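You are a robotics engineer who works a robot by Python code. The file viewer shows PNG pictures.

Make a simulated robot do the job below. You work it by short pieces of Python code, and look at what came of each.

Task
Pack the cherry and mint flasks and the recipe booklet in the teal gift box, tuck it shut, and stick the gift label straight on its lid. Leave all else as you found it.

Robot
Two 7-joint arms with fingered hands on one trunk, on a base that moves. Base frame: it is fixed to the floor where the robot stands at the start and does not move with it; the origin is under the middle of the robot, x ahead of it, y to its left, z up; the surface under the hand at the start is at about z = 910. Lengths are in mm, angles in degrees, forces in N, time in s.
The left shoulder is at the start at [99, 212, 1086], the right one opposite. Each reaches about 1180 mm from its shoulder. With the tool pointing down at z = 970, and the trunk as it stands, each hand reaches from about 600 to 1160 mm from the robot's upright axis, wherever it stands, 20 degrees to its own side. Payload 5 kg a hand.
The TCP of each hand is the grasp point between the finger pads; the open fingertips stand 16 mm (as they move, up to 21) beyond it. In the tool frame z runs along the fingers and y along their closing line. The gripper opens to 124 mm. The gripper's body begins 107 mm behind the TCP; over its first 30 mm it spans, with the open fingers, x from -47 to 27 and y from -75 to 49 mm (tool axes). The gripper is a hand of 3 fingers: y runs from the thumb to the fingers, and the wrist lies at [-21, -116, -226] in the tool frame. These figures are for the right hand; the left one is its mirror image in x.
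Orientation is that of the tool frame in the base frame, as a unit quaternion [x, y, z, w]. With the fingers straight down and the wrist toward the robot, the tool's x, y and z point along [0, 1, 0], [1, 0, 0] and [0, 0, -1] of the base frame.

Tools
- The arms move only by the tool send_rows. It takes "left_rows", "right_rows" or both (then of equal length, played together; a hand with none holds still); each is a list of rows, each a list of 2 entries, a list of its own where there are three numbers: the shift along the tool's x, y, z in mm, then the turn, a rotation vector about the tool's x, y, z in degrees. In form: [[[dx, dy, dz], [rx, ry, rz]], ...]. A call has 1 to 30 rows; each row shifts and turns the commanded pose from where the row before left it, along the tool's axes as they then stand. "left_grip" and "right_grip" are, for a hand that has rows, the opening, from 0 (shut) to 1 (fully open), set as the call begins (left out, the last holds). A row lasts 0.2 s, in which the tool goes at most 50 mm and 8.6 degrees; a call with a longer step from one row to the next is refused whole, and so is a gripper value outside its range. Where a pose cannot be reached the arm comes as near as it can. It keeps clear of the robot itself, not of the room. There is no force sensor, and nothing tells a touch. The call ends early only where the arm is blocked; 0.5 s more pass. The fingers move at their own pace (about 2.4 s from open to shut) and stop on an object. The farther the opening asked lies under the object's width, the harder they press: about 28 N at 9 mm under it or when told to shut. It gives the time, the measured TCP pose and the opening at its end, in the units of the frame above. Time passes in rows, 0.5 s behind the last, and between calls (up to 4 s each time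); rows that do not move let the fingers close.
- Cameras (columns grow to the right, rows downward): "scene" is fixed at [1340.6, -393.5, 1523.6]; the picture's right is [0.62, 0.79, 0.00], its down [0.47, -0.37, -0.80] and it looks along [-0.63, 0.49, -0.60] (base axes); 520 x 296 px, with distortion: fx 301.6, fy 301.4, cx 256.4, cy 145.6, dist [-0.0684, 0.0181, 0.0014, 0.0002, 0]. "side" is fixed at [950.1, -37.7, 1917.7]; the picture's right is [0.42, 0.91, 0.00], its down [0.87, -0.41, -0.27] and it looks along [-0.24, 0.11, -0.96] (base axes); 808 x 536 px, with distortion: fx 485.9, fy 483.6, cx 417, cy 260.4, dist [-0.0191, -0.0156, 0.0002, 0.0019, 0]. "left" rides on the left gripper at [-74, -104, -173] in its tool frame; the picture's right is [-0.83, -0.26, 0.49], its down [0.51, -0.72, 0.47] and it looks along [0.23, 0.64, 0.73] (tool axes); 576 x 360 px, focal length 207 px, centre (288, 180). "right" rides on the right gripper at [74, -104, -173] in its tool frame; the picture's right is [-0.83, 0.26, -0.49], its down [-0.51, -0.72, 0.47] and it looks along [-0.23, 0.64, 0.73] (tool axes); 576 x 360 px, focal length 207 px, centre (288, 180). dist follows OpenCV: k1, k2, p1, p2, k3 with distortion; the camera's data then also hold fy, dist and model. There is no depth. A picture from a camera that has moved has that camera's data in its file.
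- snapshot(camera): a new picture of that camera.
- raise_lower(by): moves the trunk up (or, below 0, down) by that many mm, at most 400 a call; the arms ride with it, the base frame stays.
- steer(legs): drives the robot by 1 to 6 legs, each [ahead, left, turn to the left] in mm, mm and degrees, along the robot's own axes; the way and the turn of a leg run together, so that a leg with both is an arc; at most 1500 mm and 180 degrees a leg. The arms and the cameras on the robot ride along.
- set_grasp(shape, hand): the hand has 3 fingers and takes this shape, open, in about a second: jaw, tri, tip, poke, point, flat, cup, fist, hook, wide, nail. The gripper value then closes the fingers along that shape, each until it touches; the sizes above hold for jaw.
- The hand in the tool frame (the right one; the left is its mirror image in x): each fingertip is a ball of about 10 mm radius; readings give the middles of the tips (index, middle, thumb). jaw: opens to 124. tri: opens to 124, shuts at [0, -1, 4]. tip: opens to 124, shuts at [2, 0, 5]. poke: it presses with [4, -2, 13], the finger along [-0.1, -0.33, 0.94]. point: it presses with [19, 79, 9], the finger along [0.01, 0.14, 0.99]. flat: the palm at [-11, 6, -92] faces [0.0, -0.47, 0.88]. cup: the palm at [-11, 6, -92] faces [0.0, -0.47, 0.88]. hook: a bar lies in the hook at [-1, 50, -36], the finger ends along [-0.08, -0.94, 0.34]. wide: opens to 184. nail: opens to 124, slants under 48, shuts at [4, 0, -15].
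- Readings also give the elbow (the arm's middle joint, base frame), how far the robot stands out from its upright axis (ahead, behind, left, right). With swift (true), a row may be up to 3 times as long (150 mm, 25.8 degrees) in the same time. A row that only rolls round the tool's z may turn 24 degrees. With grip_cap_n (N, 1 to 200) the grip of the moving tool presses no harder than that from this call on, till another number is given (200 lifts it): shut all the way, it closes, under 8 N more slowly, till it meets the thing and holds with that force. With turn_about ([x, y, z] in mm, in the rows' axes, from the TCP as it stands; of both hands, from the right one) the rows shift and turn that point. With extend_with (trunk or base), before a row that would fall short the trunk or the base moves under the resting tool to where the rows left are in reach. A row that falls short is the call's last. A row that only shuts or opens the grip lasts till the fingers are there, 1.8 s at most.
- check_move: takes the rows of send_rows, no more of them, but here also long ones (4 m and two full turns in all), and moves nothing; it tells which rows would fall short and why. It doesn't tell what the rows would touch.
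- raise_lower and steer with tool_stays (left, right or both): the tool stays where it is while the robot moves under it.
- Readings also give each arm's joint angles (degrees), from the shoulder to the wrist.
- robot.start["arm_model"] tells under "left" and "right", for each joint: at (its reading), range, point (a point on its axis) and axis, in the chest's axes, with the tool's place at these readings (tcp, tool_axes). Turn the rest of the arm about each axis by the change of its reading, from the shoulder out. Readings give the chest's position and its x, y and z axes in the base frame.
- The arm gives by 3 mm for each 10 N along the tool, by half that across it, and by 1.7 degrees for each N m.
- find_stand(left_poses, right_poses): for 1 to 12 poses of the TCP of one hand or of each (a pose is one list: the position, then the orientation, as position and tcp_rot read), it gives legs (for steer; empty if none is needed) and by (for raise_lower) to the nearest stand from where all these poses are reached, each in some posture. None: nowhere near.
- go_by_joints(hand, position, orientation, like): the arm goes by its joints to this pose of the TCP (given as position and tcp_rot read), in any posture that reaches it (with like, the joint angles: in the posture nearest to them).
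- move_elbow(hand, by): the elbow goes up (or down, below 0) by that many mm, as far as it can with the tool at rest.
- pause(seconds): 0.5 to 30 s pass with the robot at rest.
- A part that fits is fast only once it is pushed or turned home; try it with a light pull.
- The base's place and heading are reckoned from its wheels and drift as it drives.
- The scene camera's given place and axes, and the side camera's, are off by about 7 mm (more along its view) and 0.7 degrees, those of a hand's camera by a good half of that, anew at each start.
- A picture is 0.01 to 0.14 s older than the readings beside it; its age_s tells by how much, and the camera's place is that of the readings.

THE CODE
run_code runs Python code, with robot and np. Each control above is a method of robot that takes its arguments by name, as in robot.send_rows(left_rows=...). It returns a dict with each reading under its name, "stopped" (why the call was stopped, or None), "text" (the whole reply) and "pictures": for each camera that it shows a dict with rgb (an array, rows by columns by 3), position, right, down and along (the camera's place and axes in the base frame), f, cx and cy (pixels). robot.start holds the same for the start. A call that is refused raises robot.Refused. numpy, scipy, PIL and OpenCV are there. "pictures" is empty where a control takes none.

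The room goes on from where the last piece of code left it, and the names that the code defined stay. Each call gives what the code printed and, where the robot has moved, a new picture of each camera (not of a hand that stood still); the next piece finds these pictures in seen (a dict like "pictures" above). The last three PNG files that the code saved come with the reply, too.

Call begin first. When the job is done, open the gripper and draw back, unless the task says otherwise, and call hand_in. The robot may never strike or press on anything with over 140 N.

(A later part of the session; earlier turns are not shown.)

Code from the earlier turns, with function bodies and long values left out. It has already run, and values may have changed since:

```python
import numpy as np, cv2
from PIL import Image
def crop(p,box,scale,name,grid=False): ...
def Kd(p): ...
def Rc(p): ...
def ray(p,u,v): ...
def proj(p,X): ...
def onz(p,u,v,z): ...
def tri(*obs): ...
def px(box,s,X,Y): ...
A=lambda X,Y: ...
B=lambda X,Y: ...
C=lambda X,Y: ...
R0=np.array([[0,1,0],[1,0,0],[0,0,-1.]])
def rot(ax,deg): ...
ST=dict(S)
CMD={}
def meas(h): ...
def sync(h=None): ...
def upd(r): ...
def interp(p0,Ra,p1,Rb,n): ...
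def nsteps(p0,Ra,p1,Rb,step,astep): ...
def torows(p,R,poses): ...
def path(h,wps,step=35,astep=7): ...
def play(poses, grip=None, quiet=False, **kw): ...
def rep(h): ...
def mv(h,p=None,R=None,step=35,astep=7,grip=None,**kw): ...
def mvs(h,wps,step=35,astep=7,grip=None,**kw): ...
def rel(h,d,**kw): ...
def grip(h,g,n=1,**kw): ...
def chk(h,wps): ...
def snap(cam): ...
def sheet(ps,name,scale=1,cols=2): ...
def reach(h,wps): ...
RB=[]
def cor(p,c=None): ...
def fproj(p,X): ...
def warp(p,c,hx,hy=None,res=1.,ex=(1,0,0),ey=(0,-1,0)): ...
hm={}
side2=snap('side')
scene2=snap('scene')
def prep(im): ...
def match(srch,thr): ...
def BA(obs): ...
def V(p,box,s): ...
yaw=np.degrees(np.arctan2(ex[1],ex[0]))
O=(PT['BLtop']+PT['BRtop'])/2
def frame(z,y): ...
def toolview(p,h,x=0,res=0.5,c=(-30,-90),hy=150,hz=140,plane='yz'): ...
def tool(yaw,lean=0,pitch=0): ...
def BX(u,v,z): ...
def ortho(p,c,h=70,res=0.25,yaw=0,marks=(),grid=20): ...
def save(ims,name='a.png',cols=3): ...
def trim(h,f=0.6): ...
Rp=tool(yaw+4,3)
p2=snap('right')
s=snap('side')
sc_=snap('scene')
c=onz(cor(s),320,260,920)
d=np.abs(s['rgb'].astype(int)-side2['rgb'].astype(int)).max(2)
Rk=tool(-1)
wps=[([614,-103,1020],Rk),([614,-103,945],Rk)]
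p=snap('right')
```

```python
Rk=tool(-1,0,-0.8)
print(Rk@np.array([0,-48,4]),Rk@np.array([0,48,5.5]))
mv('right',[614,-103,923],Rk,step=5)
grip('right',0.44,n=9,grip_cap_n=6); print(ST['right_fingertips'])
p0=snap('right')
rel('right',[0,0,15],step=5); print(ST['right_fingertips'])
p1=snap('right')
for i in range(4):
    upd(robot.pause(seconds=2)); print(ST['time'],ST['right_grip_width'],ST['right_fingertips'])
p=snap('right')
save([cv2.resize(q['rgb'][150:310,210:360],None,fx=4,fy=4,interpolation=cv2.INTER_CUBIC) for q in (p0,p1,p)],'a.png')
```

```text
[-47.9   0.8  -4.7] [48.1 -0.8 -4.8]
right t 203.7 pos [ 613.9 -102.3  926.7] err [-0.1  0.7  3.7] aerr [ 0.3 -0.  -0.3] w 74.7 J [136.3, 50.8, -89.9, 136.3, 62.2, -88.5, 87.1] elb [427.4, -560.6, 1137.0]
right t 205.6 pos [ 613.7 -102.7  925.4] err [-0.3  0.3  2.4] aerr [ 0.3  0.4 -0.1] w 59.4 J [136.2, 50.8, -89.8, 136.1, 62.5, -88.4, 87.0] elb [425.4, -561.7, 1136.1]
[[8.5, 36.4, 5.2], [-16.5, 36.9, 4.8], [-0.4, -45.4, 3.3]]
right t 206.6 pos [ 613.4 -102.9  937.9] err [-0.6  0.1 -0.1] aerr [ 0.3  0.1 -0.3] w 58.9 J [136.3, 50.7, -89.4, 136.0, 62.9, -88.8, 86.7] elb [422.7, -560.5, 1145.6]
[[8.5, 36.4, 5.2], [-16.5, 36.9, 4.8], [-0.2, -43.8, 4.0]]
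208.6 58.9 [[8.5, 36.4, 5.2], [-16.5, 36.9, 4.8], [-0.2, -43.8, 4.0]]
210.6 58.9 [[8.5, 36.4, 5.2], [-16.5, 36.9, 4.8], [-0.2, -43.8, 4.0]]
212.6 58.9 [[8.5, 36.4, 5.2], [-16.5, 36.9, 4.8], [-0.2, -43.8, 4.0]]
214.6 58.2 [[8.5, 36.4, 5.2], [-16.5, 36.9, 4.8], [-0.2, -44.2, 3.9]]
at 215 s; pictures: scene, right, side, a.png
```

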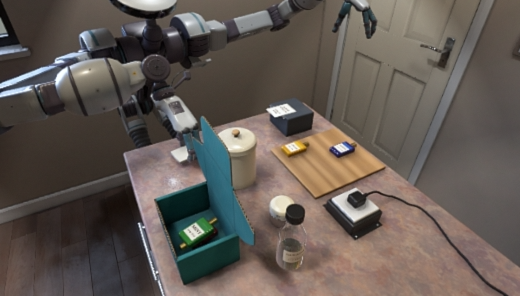

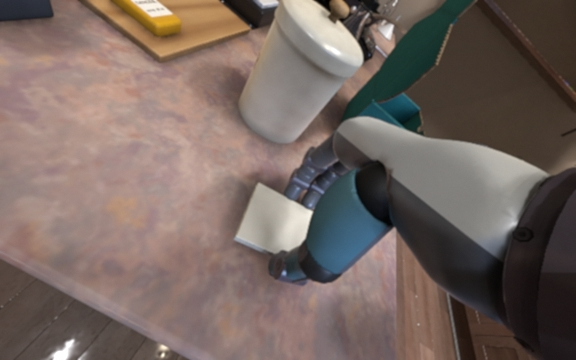

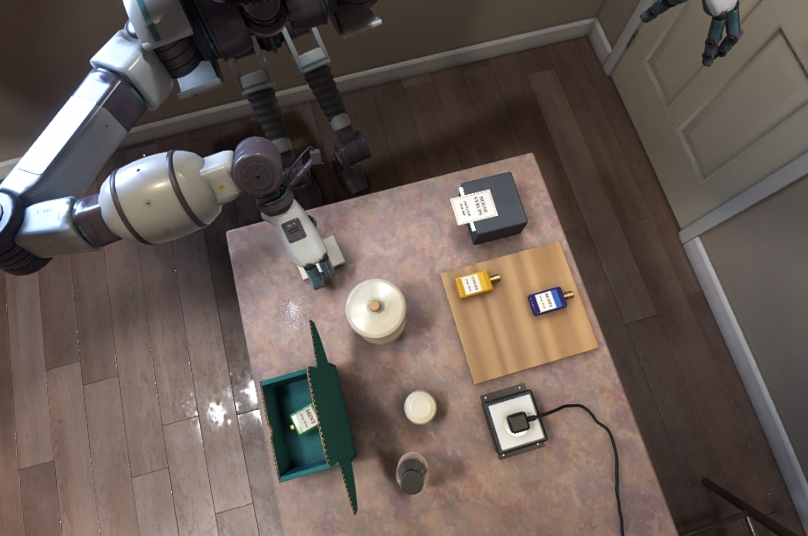

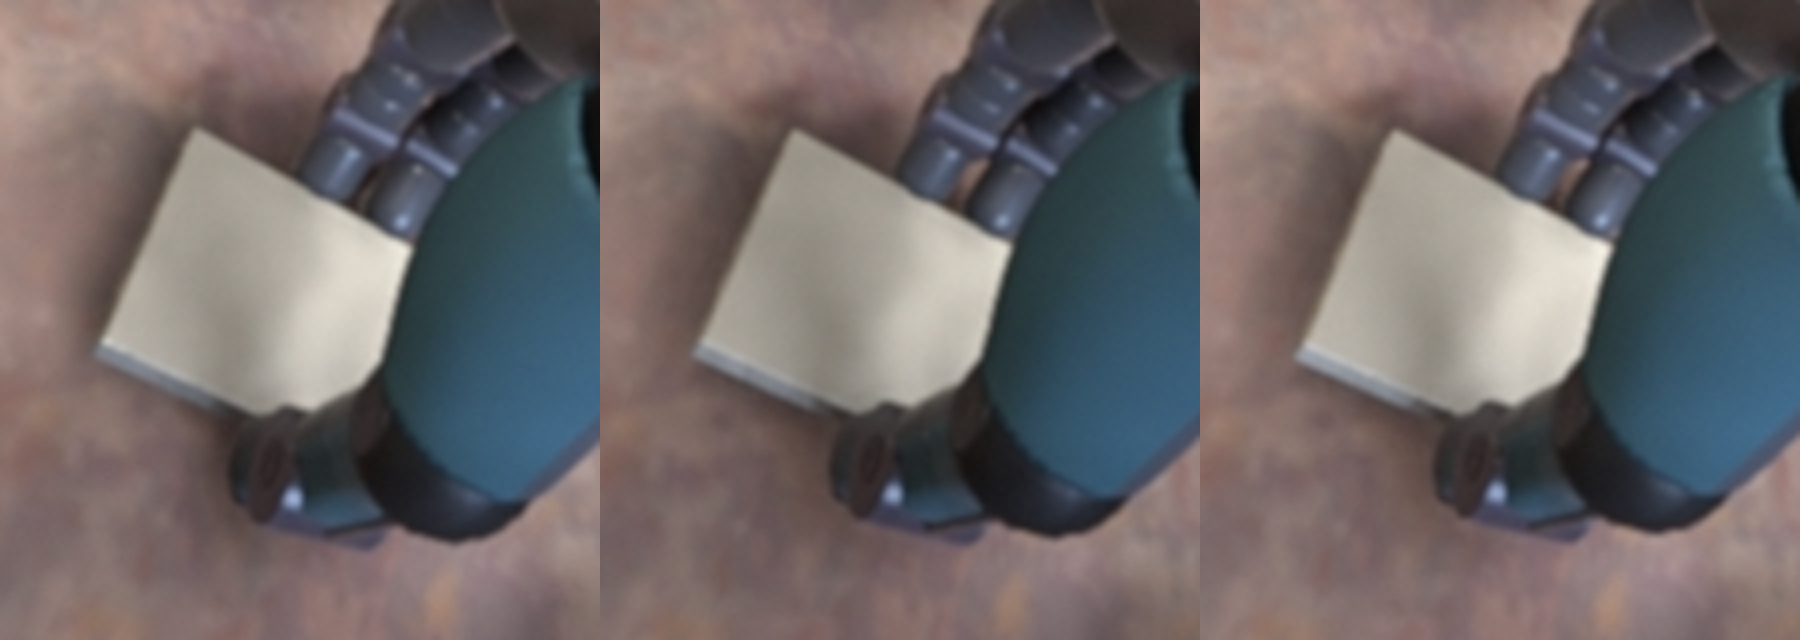

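```python
mv('right',[614,-103,924],step=5,quiet=True)
grip('right',0.58,n=4,quiet=True)
mv('right',[611.5,-103,922.5],step=5)
grip('right',0.44,n=9,grip_cap_n=6); print(ST['right_fingertips'])
Rp=tool(yaw+4,2,-0.8)
ps=path('right',[([611.5,-103,940],Rk)],step=6)
CM=CMD['right']; CMD['right']=ps[-1]
ps+=path('right',[([625,-135,1000],Rk),(BX(-250,-62,128),Rp),(BX(-60,-60,130),Rp)],step=32)
CMD['right']=ps[-1]
ps+=path('right',[(BX(-6,-57,128),Rp)],step=18)
CMD['right']=CM
play({'right':ps}); print(ST['right_fingertips'])
p=snap('right')
if ST['right_grip_width']>56.3:
    mv('right',BX(-6,-56,66),step=13); print(ST['right_fingertips'])
p2=snap('right'); sheet([p,p2],'a.png',1.5)
crop(snap('scene'),(140,170,260,290),8,'b.png')
```

```text
right t 218.4 pos [ 612.  -102.5  925.7] err [0.5 0.5 3.2] aerr [ 0.3  0.4 -0.2] w 70.3 J [135.0, 50.9, -89.7, 136.3, 61.8, -88.5, 87.2] elb [425.9, -559.3, 1139.4]
right t 220.3 pos [ 610.6 -102.8  925.5] err [-0.9  0.2  3. ] aerr [ 0.2  0.5 -0.3] w 60.2 J [135.0, 50.9, -89.8, 136.4, 61.8, -88.6, 87.2] elb [425.9, -559.3, 1139.4]
[[8.6, 38.5, 4.7], [-15.9, 38.2, 5.0], [0.4, -43.6, 3.9]]
right t 224.6 pos [ 906.4 -231.6 1035.3] err [ 0.3 -2.3 -2.7] aerr [ 0.1 -0.2 -0.1] w 59.7 J [138.3, 45.4, -86.8, 88.9, 70.6, -75.7, 51.2] elb [453.5, -524.2, 1163.5]
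[[8.6, 38.5, 4.7], [-16.0, 39.0, 5.0], [0.4, -43.6, 3.9]]
right t 226.2 pos [ 906.7 -229.2  974.7] err [ 0.4 -0.9 -1.3] aerr [ 0.3 -0.1 -0.1] w 59.7 J [133.2, 46.4, -87.6, 91.1, 66.8, -72.0, 53.9] elb [451.8, -531.6, 1137.9]
[[8.6, 38.5, 4.7], [-16.0, 39.0, 5.0], [-0.1, -41.9, 3.0]]
at 226 s; pictures: scene, right, side, a.png, b.png
```

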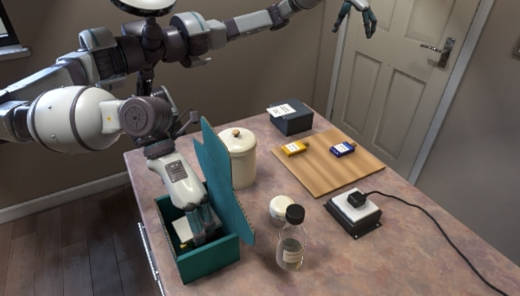

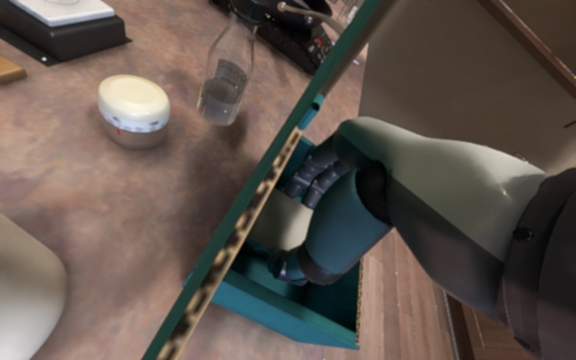

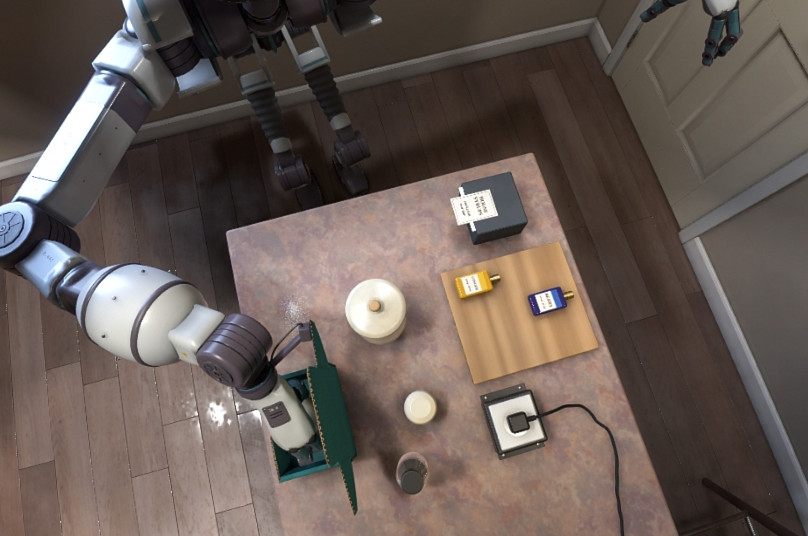

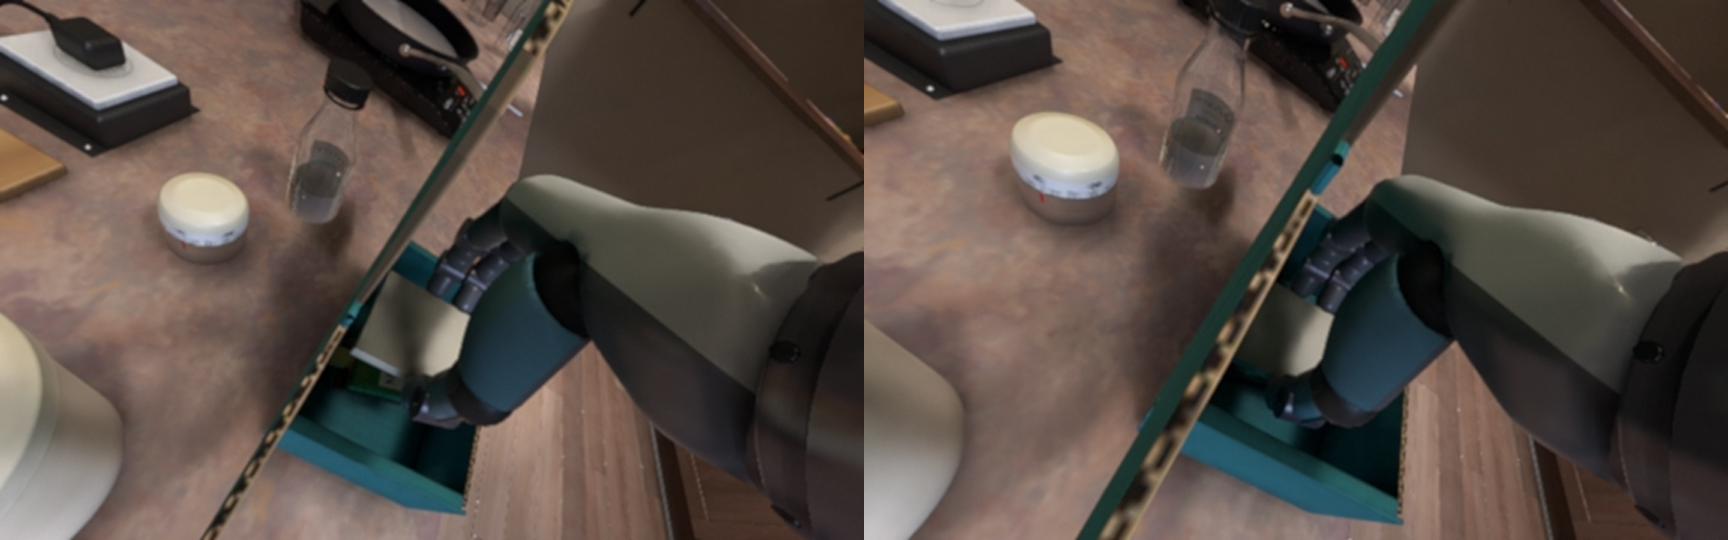

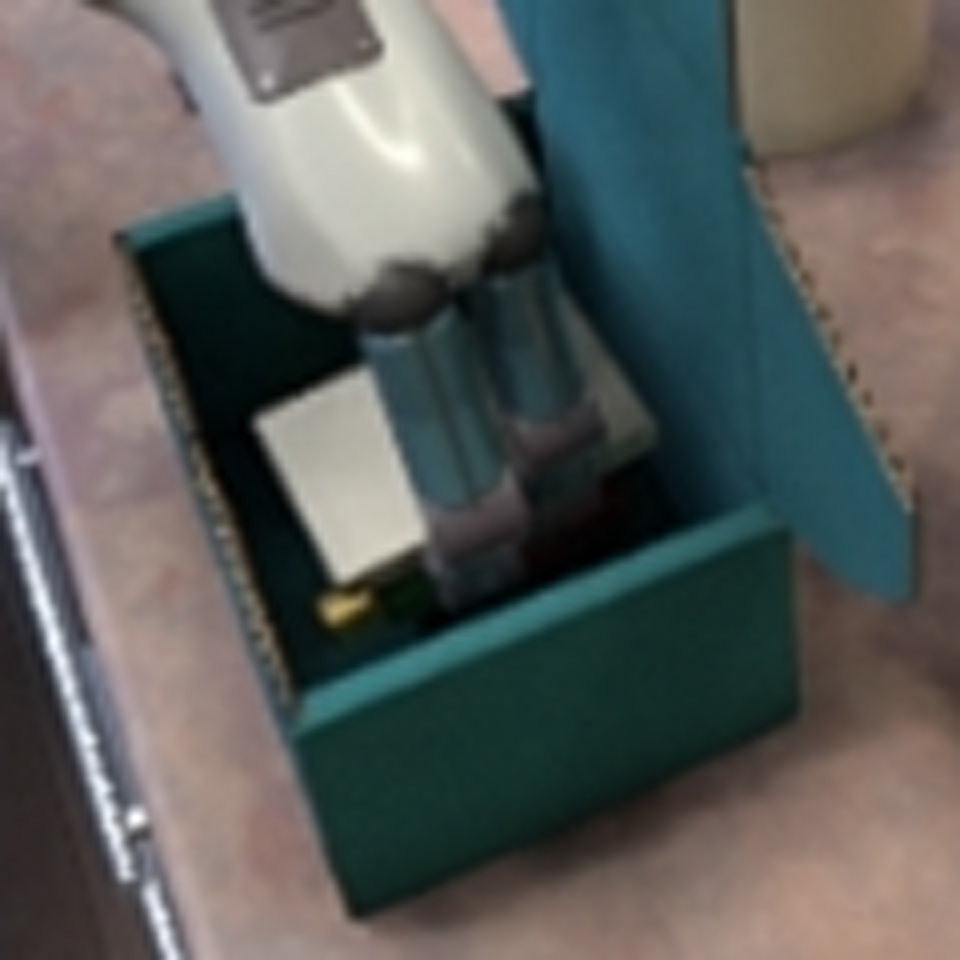

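```python
mv('right',BX(-4.5,-54,55.5),step=4)
grip('right',0.58,n=5)
p=snap('right')
mv('right',BX(-4.5,-56,160),step=12)
mvs('right',[(BX(-5,-110,250),None),([880,-400,1170],tool(25))])
p2=snap('right'); sheet([p,p2],'a.png',1.5)
s=snap('side'); sc_=snap('scene')
save([ortho(q,BX(0,-62,49),h=100,res=0.35,yaw=yaw) for q in (s,p2,sc_)],'c.png')
```

```text
right t 227.1 pos [ 906.4 -228.   965.4] err [-1.7 -1.4 -0.1] aerr [ 0.5  0.1 -0.1] w 59.9 J [132.3, 46.3, -87.7, 91.1, 66.1, -71.5, 54.3] elb [449.9, -533.1, 1130.5]
right t 229.1 pos [ 907.1 -228.4  963.8] err [-1.  -1.8 -1.7] aerr [ 0.5  0.1 -0.1] w 69.8 J [132.3, 46.3, -87.7, 91.1, 66.1, -71.4, 54.3] elb [450.5, -534.3, 1132.3]
right t 231.5 pos [ 908.4 -229.1 1069.6] err [ 0.7 -0.5 -0.4] aerr [ 0.4 -0.  -0.1] w 69.9 J [138.1, 44.2, -84.1, 86.9, 71.2, -78.1, 49.6] elb [456.7, -518.4, 1173.5]
right t 233.5 pos [ 877.2 -401.1 1168.6] err [-2.8 -1.1 -1.4] aerr [ 0.3 -0.   0. ] w 69.9 J [140.3, 52.0, -73.6, 70.7, 92.8, -82.1, -4.4] elb [407.4, -567.3, 1177.4]
at 233 s; pictures: scene, right, side, a.png, c.png
```

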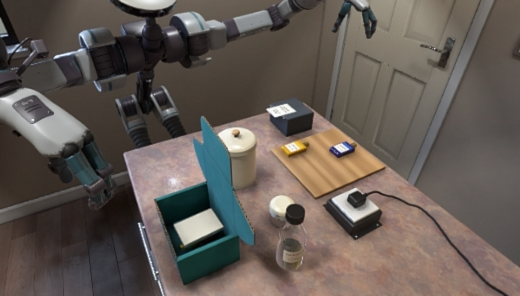

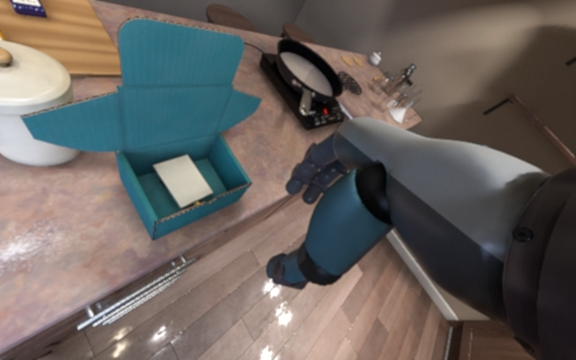

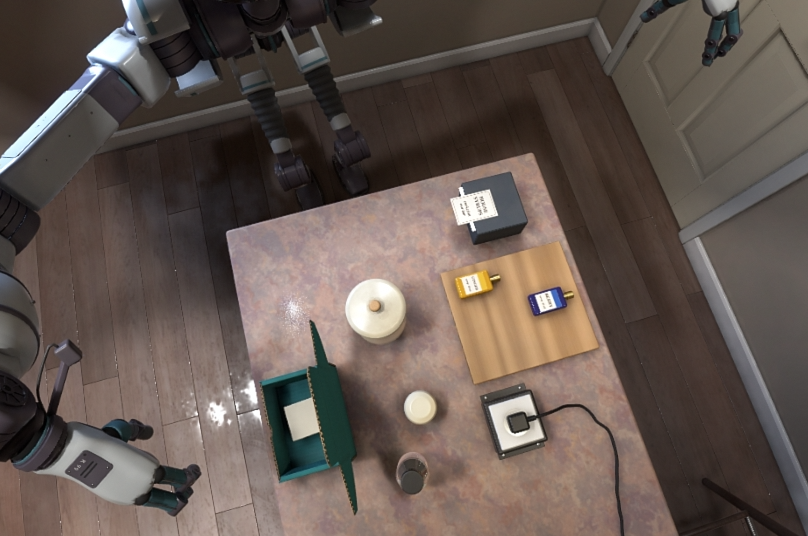

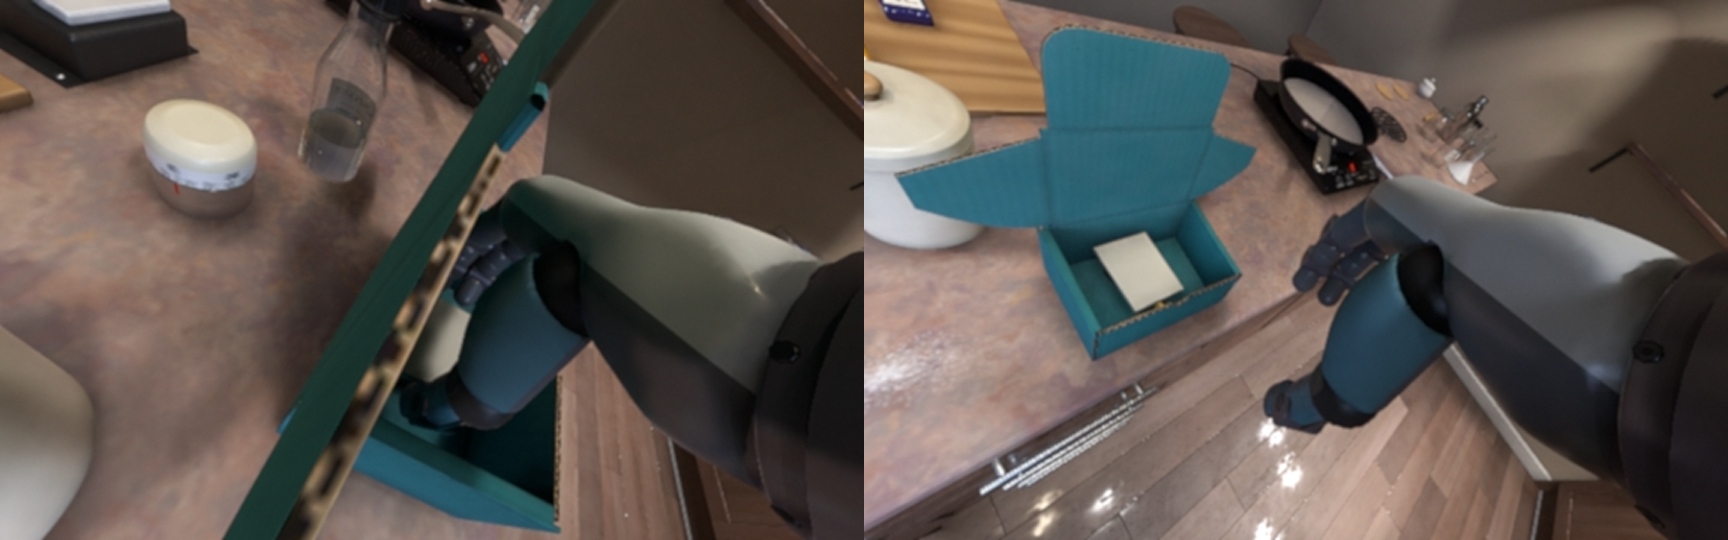

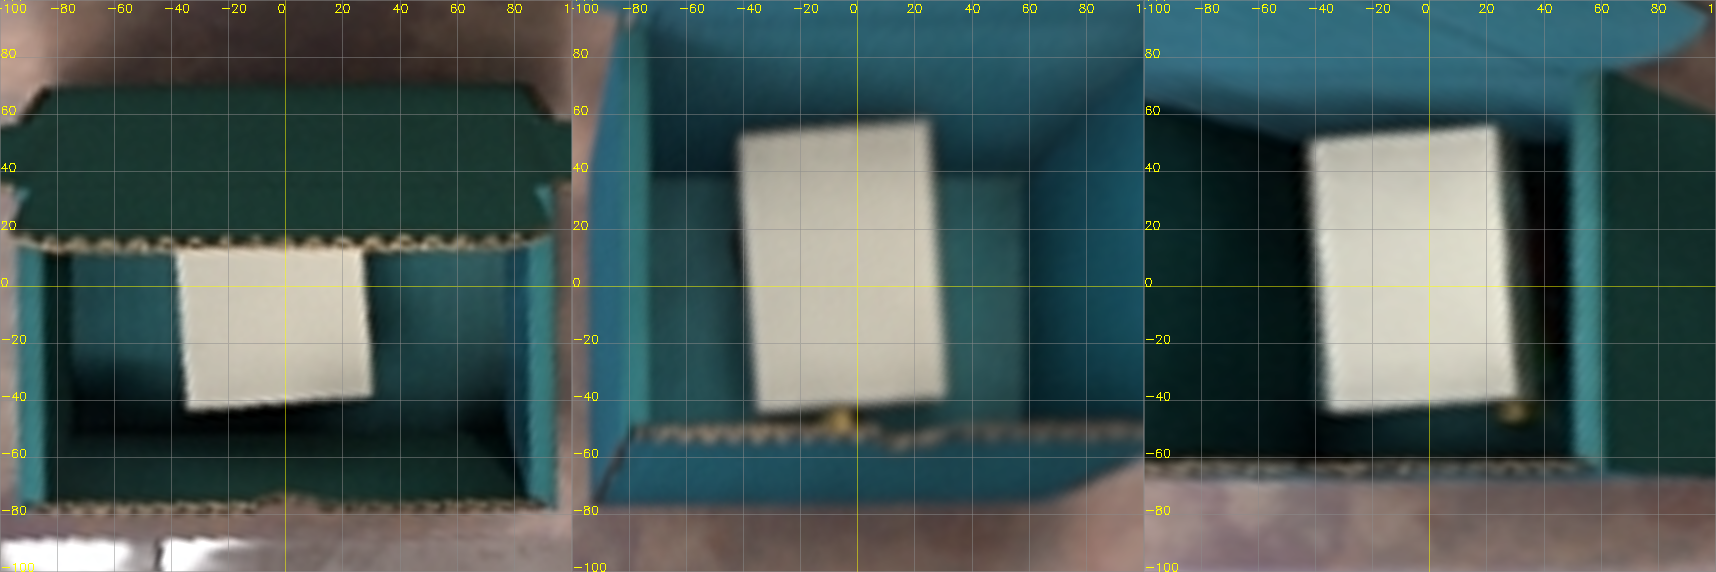

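```python
BOX=dict(x=O[0],y=O[1],yaw=yaw,a=90,bL=0,bR=0,t=0)
HV,HZ,LL,LT,WD=-1.5,96.,123.,76.,77.5
def bframe(B): return np.array([B['x'],B['y'],910.]),rot('z',B['yaw'])
def BX(u,v=None,z=None):
    if v is None: u,v,z=u
    o,R=bframe(BOX); return o+R@np.array([u,v,z],float)
def XB(X):
    o,R=bframe(BOX); return R.T@(np.array(X,float)-o)
def lidaxes(a):
    a=np.radians(a); return np.array([0,-np.cos(a),np.sin(a)]),np.array([0,np.sin(a),np.cos(a)])  # along lid, outward normal
def lidpt(u,s,n,a):
    e,m=lidaxes(a); return np.array([u,HV,HZ])+s*e+n*m
def dustpt(side,l,s,n,a,b):
    e,m=lidaxes(a); b=np.radians(b); U=np.array([side,0,0.])
    d=U*np.cos(b)-m*np.sin(b); o=U*np.sin(b)+m*np.cos(b)
    return lidpt(side*WD,s,0,a)+l*d+n*o
def tuckpt(u,l,n,a,t):
    e,m=lidaxes(a-t); return lidpt(u,LL,0,a)+l*e+n*m
DUST=[(0,116),(81,85),(81,55),(60,33),(40,16),(20,6),(0,2)]
def wires(B):
    a=B['a']; W=[]
    W.append([(-89,0,94),(-89,-127,94),(89,-127,94),(89,0,94)]); W.append([(-81,0,94),(-81,-124,94),(81,-124,94),(81,0,94)])
    W.append([(-89,0,0),(-89,-127,0),(89,-127,0),(89,0,0),(-89,0,0)])
    for u in (-89,89):
        for v in (0,-127): W.append([(u,v,0),(u,v,94)])
    W.append([lidpt(*q,0,a) for q in [(-WD,0),(-WD,LL),(WD,LL),(WD,0),(-WD,0)]])
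    for sd,b in ((-1,B['bL']),(1,B['bR'])): W.append([dustpt(sd,l,s,0,a,b) for l,s in DUST])
    W.append([tuckpt(u,l,0,a,B['t']) for u,l in [(-74,0),(-74,LT-15),(-70,LT-4),(-59,LT),(59,LT),(70,LT-4),(74,LT-15),(74,0)]])
    o,R=bframe(B); return [o+np.array(w,float)@R.T for w in W]
def over(p,B=None,size=600,draw=True,margin=25):
    B=B or BOX; q=cor(p); W=[fproj(q,w) for w in wires(B)]
    c=np.vstack(W+[fproj(q,[BX(0,-60,250)])]); c=c[c[:,0]>-5000]; H,Wd=p['rgb'].shape[:2]
    lo=np.maximum(c.min(0)-margin,0); hi=np.minimum(c.max(0)+margin,[Wd,H]); m=(lo+hi)/2; s=size/max(hi-lo)
    M=np.array([[s,0,size/2-s*m[0]],[0,s,size/2-s*m[1]]])
    im=cv2.warpAffine(p['rgb'],M,(size,size),flags=cv2.INTER_CUBIC)
    im=(255*(im/255.)**0.75).astype(np.uint8)
    if draw:
        ov=im.copy()
        for w in W: cv2.polylines(ov,[np.round((w*s+M[:,2])*16).astype(np.int32)],False,(255,255,0),1,cv2.LINE_AA,4)
        im=cv2.addWeighted(ov,.7,im,.3,0)
    return im
save([over(q) for q in (s,sc_,p2,RB[3],RB[4],RB[5])],'a.png')
```

```text
at 233 s; pictures: a.png
```

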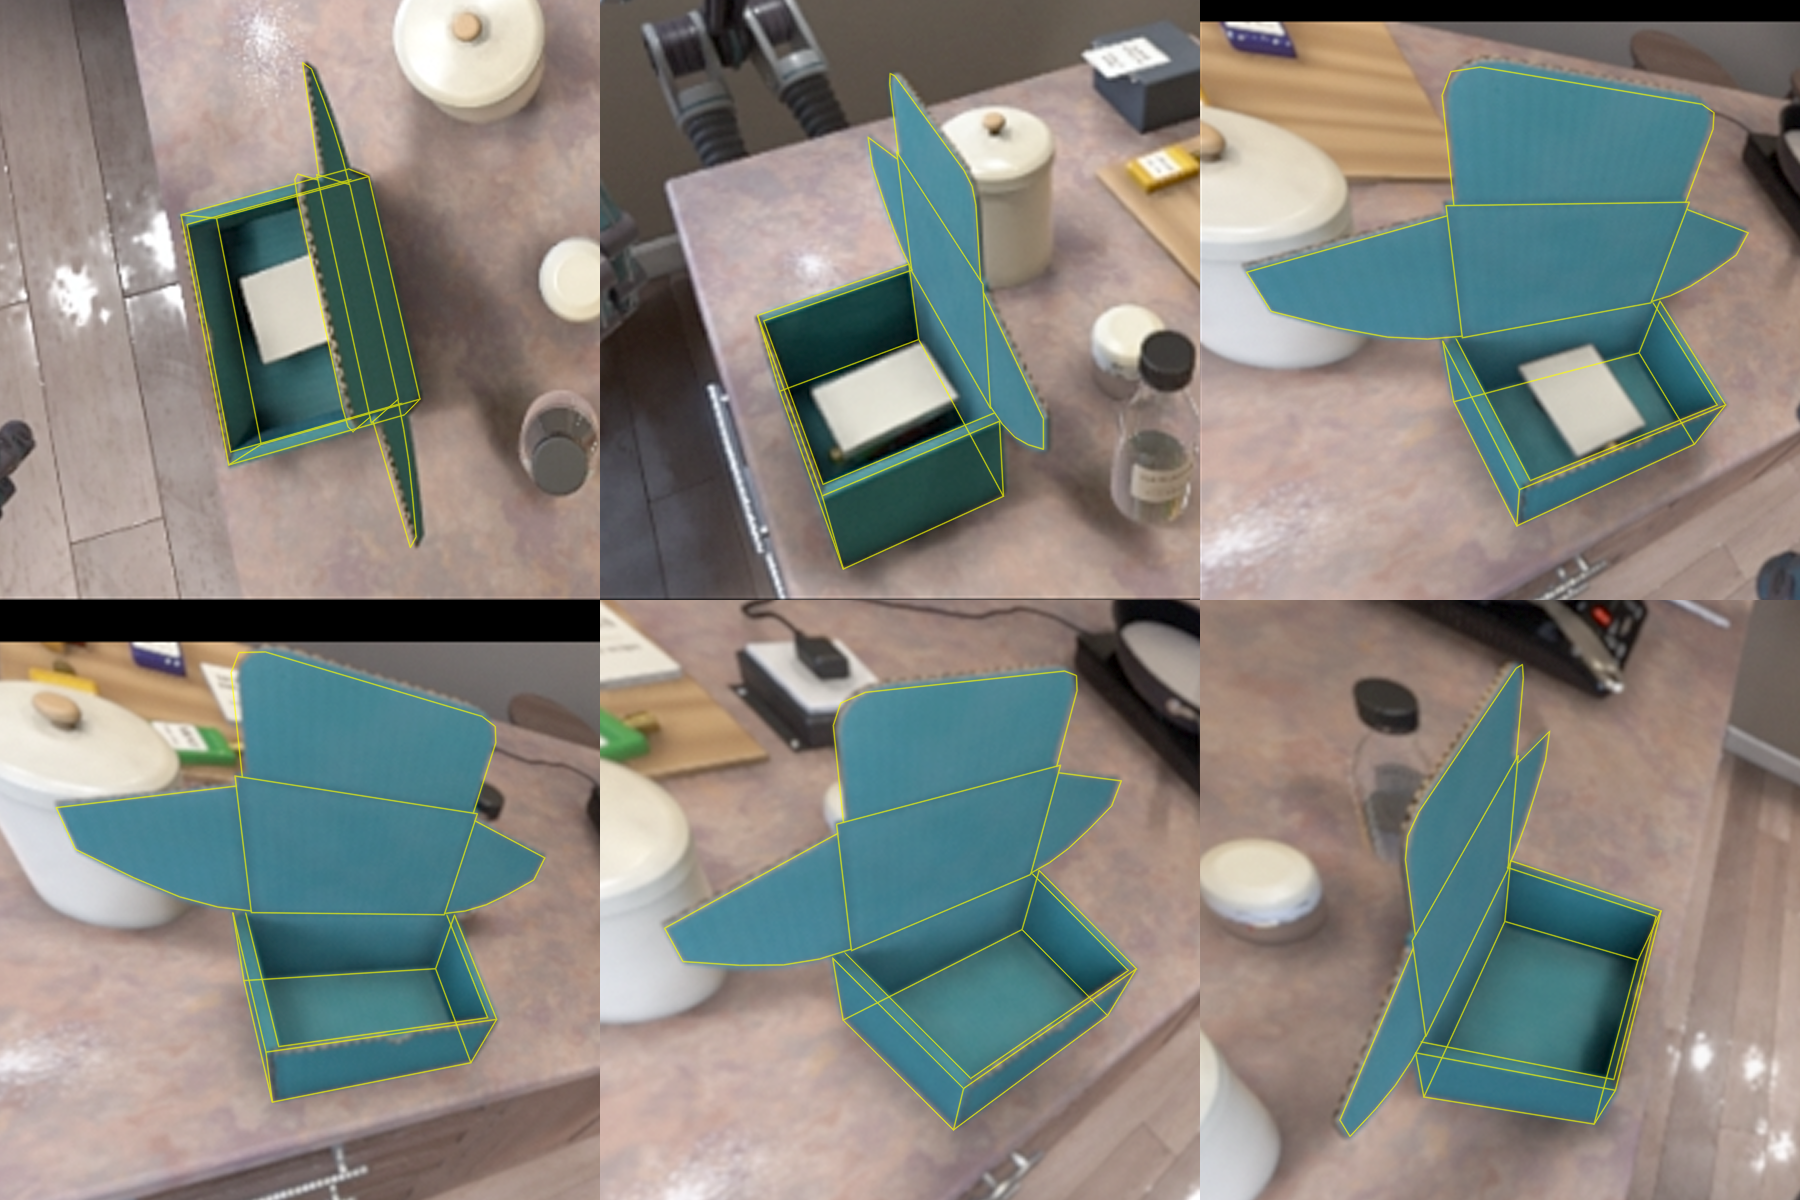

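```python
HV=0.; LT=79.
upd(robot.set_grasp(shape='poke',hand='right')); print(ST['right_fingertips'])
TIP=np.array([3.9,0.8,3.8])
def at(X,R,tip=None): return (np.array(X)-R@(TIP if tip is None else np.array(tip)),R)
Rq=tool(yaw+5,0,-17); print(Rq@np.array([-0.1,-0.33,0.94]))
def arc(side,b0,b1,l=68,s=68,n=10.5,a=90,db=6):
    k=max(1,int(np.ceil(abs(b1-b0)/db)))
    return [BX(dustpt(side,l,s,n,a,b0+(b1-b0)*i/k)) for i in range(1,k+1)]
X0=BX(dustpt(-1,68,68,17,90,0))
mvs('right',[([740,-330,1200],tool(0)),at(X0+[-20,-20,100],Rq),at(X0+[0,0,60],Rq)]); trim('right')
mv('right',*at(X0,Rq),step=12)
def look(hands=(),B=None,name='a.png',draw=True,size=600):
    global last
    last=[snap(c) for c in ('side','scene')+tuple(hands)]
    save([over(q,B,draw=draw,size=size) for q in last],name,cols=4 if len(last)==4 else 3)
look(['right'])
mvs('right',[at(X,Rq) for X in arc(-1,0,35)])
look(['right'],dict(BOX,bL=35),'b.png')
```

```text
[[4.0, 4.4, 5.3], [-13.0, -3.3, -55.0], [18.6, -0.2, -42.6]]
[-0.  -0.1 -1. ]
right t 238.0 pos [ 774.9 -136.  1136.1] err [-3.2  1.7 -1.3] aerr [-0.   0.1 -0.1] w 0.0 J [144.0, 47.3, -82.1, 115.2, 59.0, -86.6, 70.7] elb [432.6, -537.0, 1201.0]
right t 239.5 pos [ 779.  -140.6 1076.2] err [ 0.9 -2.9 -1.2] aerr [-0.  -0.1 -0.2] w 0.0 J [140.9, 48.8, -85.2, 118.2, 54.4, -83.8, 74.0] elb [429.0, -547.6, 1177.1]
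right t 241.1 pos [ 777.2 -185.8 1077.2] err [ 0.5 -0.3 -0.2] aerr [ 0.1  0.1 -0.1] w 0.0 J [139.8, 54.1, -83.8, 118.9, 55.2, -81.7, 69.8] elb [396.7, -576.4, 1166.2]
at 241 s; pictures: scene, right, side, a.png, b.png
```

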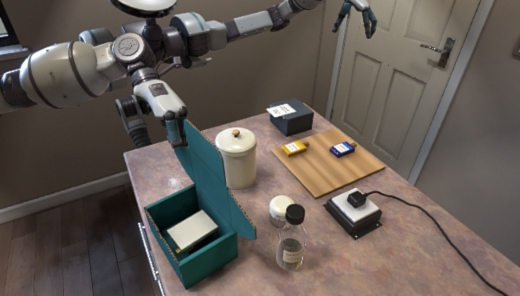

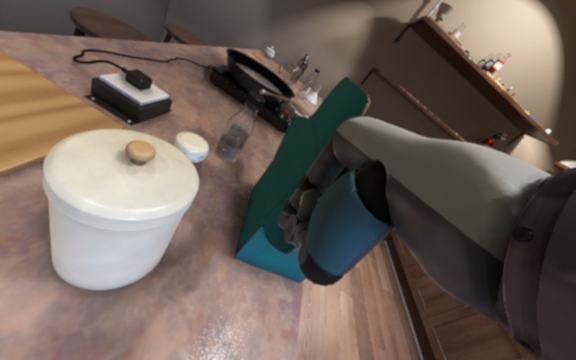

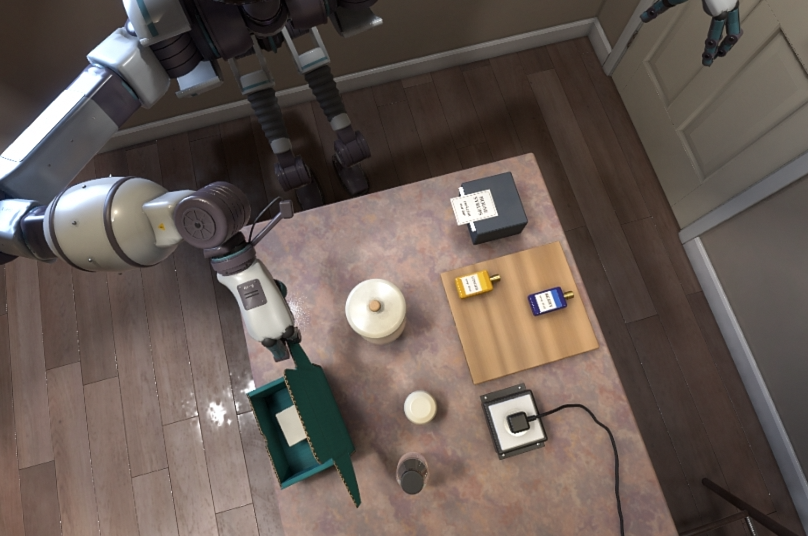

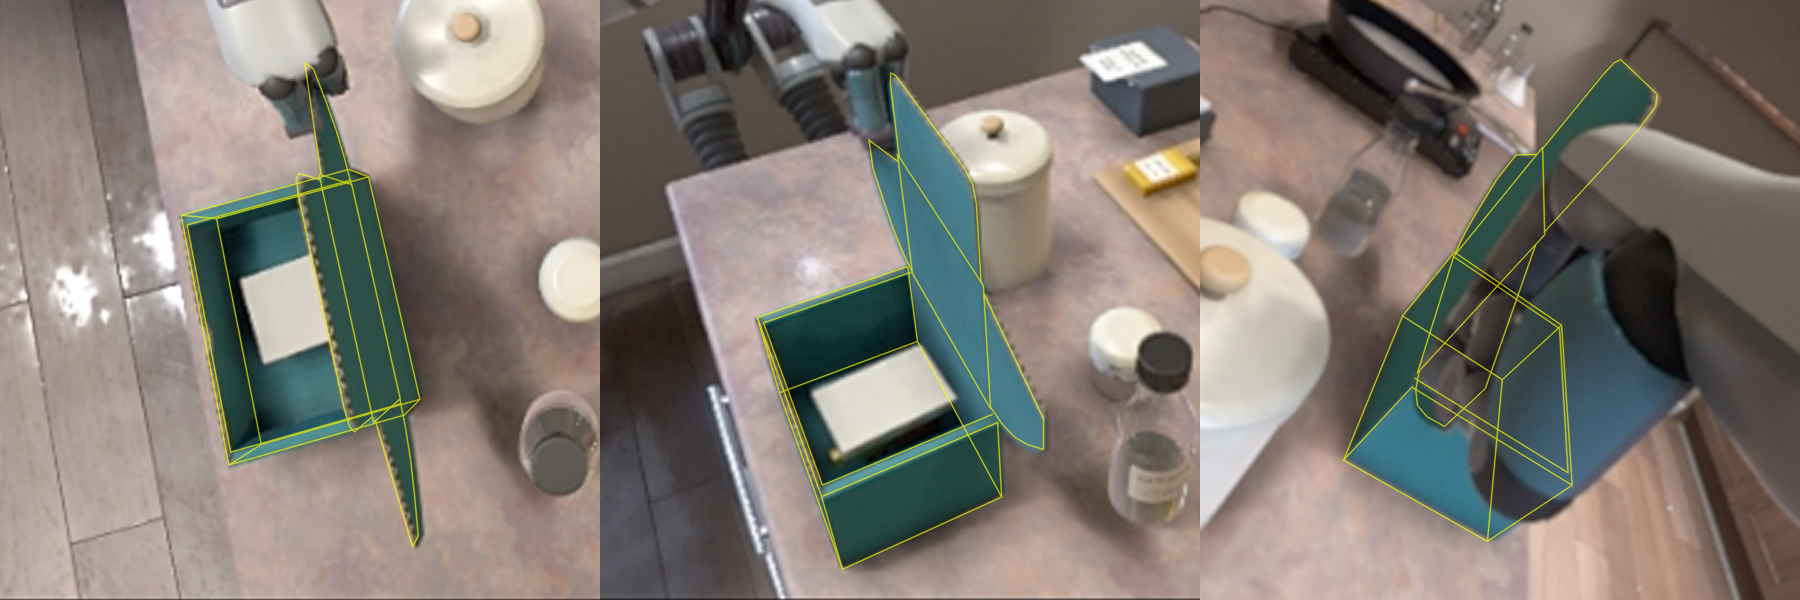

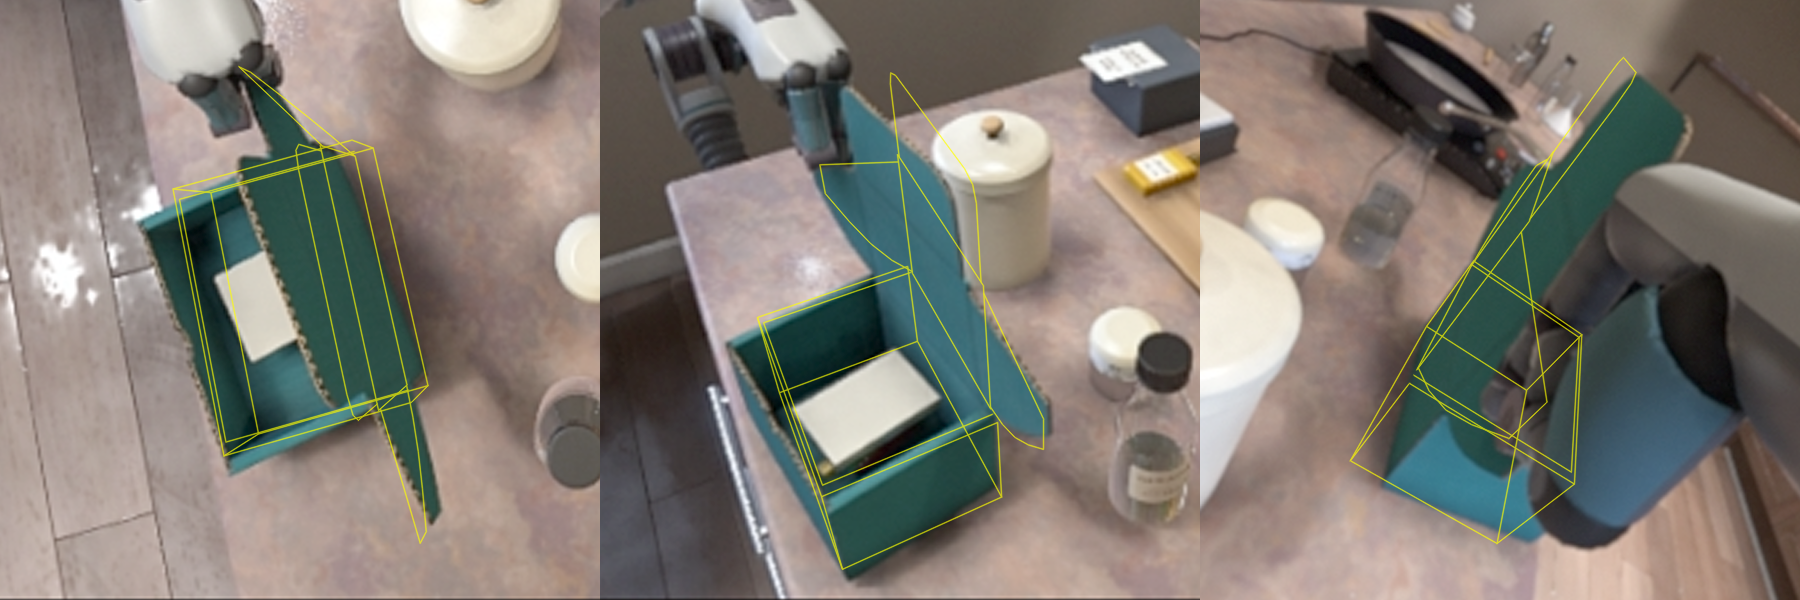

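```python
mvs('right',[at(X0+[-5,-10,0],Rq),at(X0+[-15,-10,90],Rq)],step=15)
mv('right',[720,-330,1230],tool(0))
from scipy.ndimage import map_coordinates, distance_transform_edt
def panels(B):
    a=B['a']; Q=[]
    Q.append([(u,v,z) for u in(-89,89) for v in(1.5,-127) for z in(0,93)])
    Q.append([lidpt(u,s,n,a) for u in(-WD,WD) for s in(0,LL) for n in(-1.5,1.5)])
    for sd,b in ((-1,B['bL']),(1,B['bR'])): Q.append([dustpt(sd,l,s,n,a,b) for l,s in DUST for n in(-1.5,1.5)])
    Q.append([tuckpt(u,l,n,a,B['t']) for u,l in [(-74,0),(-74,LT-15),(-70,LT-4),(-59,LT),(59,LT),(70,LT-4),(74,LT-15),(74,0)] for n in(-1.5,1.5)])
    o,R=bframe(B); return [o+np.array(w,float)@R.T for w in Q]
def teal(p):
    im=cv2.GaussianBlur(p['rgb'].astype(np.float32),(0,0),0.6)
    t=(im[...,1]-im[...,0])/(im[...,1]+im[...,0]+12)
    return np.clip((t-0.0)/0.16,0,1)
def sil(q,B,roi,ss=3):
    x0,y0,x1,y1=roi; m=np.zeros(((y1-y0)*ss,(x1-x0)*ss),np.uint8)
    for w in panels(B):
        uv=fproj(q,w)
        if (uv<-5000).any(): continue
        uv=(uv-[x0,y0]+0.5)*ss-0.5
        cv2.fillConvexPoly(m,cv2.convexHull(np.round(uv*16).astype(np.int32)),255,cv2.LINE_8,4)
    return cv2.resize(m,(x1-x0,y1-y0),interpolation=cv2.INTER_AREA).astype(np.float32)/255
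def handmask(q,shape):
    m=np.zeros(shape,np.uint8)
    def cap(a,b,r):
        for t in np.linspace(0,1,12):
            X=a+(b-a)*t; d=(X-q['position'])@q['along']
            if d<40: continue
            uv=fproj(q,X)[0]
            if np.abs(uv).max()<3000: cv2.circle(m,(int(uv[0]),int(uv[1])),int(r*q['f']/d*1.08)+1,1,-1)
    for h,sx in (('right',1),('left',-1)):
        if q['cam']==h: m|=hm[h]; 
        p,R=meas(h); T=lambda x,y,z:p+R@np.array([sx*x,y,z]); f=np.array(ST[h+'_fingertips'])*[sx,1,1]
        if q['cam']!=h:
            cap(np.array(ST[h+'_elbow']),T(-21,-116,-226),75); cap(T(-21,-116,-226),T(-8,-60,-150),50); cap(T(-8,-60,-150),T(-5,35,-105),36); cap(T(0,-90,-170),T(80,-110,-185),20)
        else: continue
        for tip,base,mid in ((f[0],(12,42,-98),(10,f[0][1]*.6+33,-42)),(f[1],(-16,42,-98),(-16,max(f[1][1]*.55+44,42),-40)),(f[2],(0,-35,-120),(0,f[2][1]*.3-38,-55))):
            cap(T(*base),T(*mid),19); cap(T(*mid),T(*tip),16)
    return m
def fit(pics,keys=('x','y','yaw','a','bL','bR','t'),B=None,blurs=(5,2,0.8),keep=True):
    B=dict(B or BOX); data=[]
    for p in pics:
        q=cor(p); uv=fproj(q,BX(0,-60,120)+np.array([[i,j,k] for i in(-190,190) for j in(-130,130) for k in(-120,170)])); uv=uv[uv[:,0]>-5000]
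        H,W=p['rgb'].shape[:2]; x0,y0=np.maximum(uv.min(0),0).astype(int); x1,y1=np.minimum(uv.max(0),[W,H]).astype(int)
        if x1-x0<10 or y1-y0<10: continue
        w=1-p.setdefault('mask',handmask(q,(H,W)))[y0:y1,x0:x1].astype(np.float32)
        inner=cv2.erode(sil(q,B,(x0,y0,x1,y1)),np.ones((21,21)))>0.9
        T=teal(p)[y0:y1,x0:x1]; w=w*~(inner&(T<0.5))
        data.append((q,(x0,y0,x1,y1),T,w))
    x=np.array([B[k] for k in keys],float)
    for bl in blurs:
        def res(x):
            Bb=dict(B,**dict(zip(keys,x)))
            return np.concatenate([cv2.GaussianBlur((sil(q,Bb,roi)-T)*w,(0,0),bl).ravel() for q,roi,T,w in data])
        for it in range(6):
            r=res(x); st=np.array([1. if k in('x','y') else .5 if k in('yaw','a') else 1.5 for k in keys])*max(1,bl/2)
            J=np.array([(res(x+st*e)-res(x-st*e))/(2*st@e) for e in np.eye(len(x))]).T
            Hs=J.T@J; dx=-np.linalg.solve(Hs+1e-3*np.eye(len(x)),J.T@r); x=x+np.clip(dx,-15,15)
            if np.abs(dx).max()<0.15: break
    B.update({k:round(float(v),1) for k,v in zip(keys,x)}); print('fit',B)
    if keep: BOX.update(B)
    return B
for pp in (side2,scene2,RB[3],RB[4]): pp['mask']=hm['right'] if pp['cam']=='right' else np.zeros(pp['rgb'].shape[:2],np.uint8)
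fit([side2,scene2,RB[3],RB[4]],keep=False)
last=[snap(c) for c in ('side','scene','right')]
fit(last); save([over(q) for q in last],'a.png')
```

```text
right t 243.6 pos [ 765.  -149.5 1168.9] err [ 1.9 -1.8  1.5] aerr [ 0.1  0.1 -0.1] w 0.0 J [146.2, 48.2, -80.3, 114.8, 61.9, -88.0, 68.5] elb [422.9, -546.5, 1214.7]
right t 245.2 pos [ 719.2 -331.9 1229.5] err [-0.8 -1.9 -0.5] aerr [ 0.3 -0.2 -0. ] w 0.0 J [151.5, 60.4, -76.0, 101.2, 85.4, -94.6, 40.2] elb [334.8, -609.3, 1209.0]
fit {'x': 922.1, 'y': -172.6, 'yaw': -8.6, 'a': 89.0, 'bL': 0.9, 'bR': 0.8, 't': 1.5}
fit {'x': 912.1, 'y': -185.5, 'yaw': -0.1, 'a': 89.3, 'bL': 4.8, 'bR': 0.8, 't': 5.9}
at 245 s; pictures: scene, right, side, a.png
```

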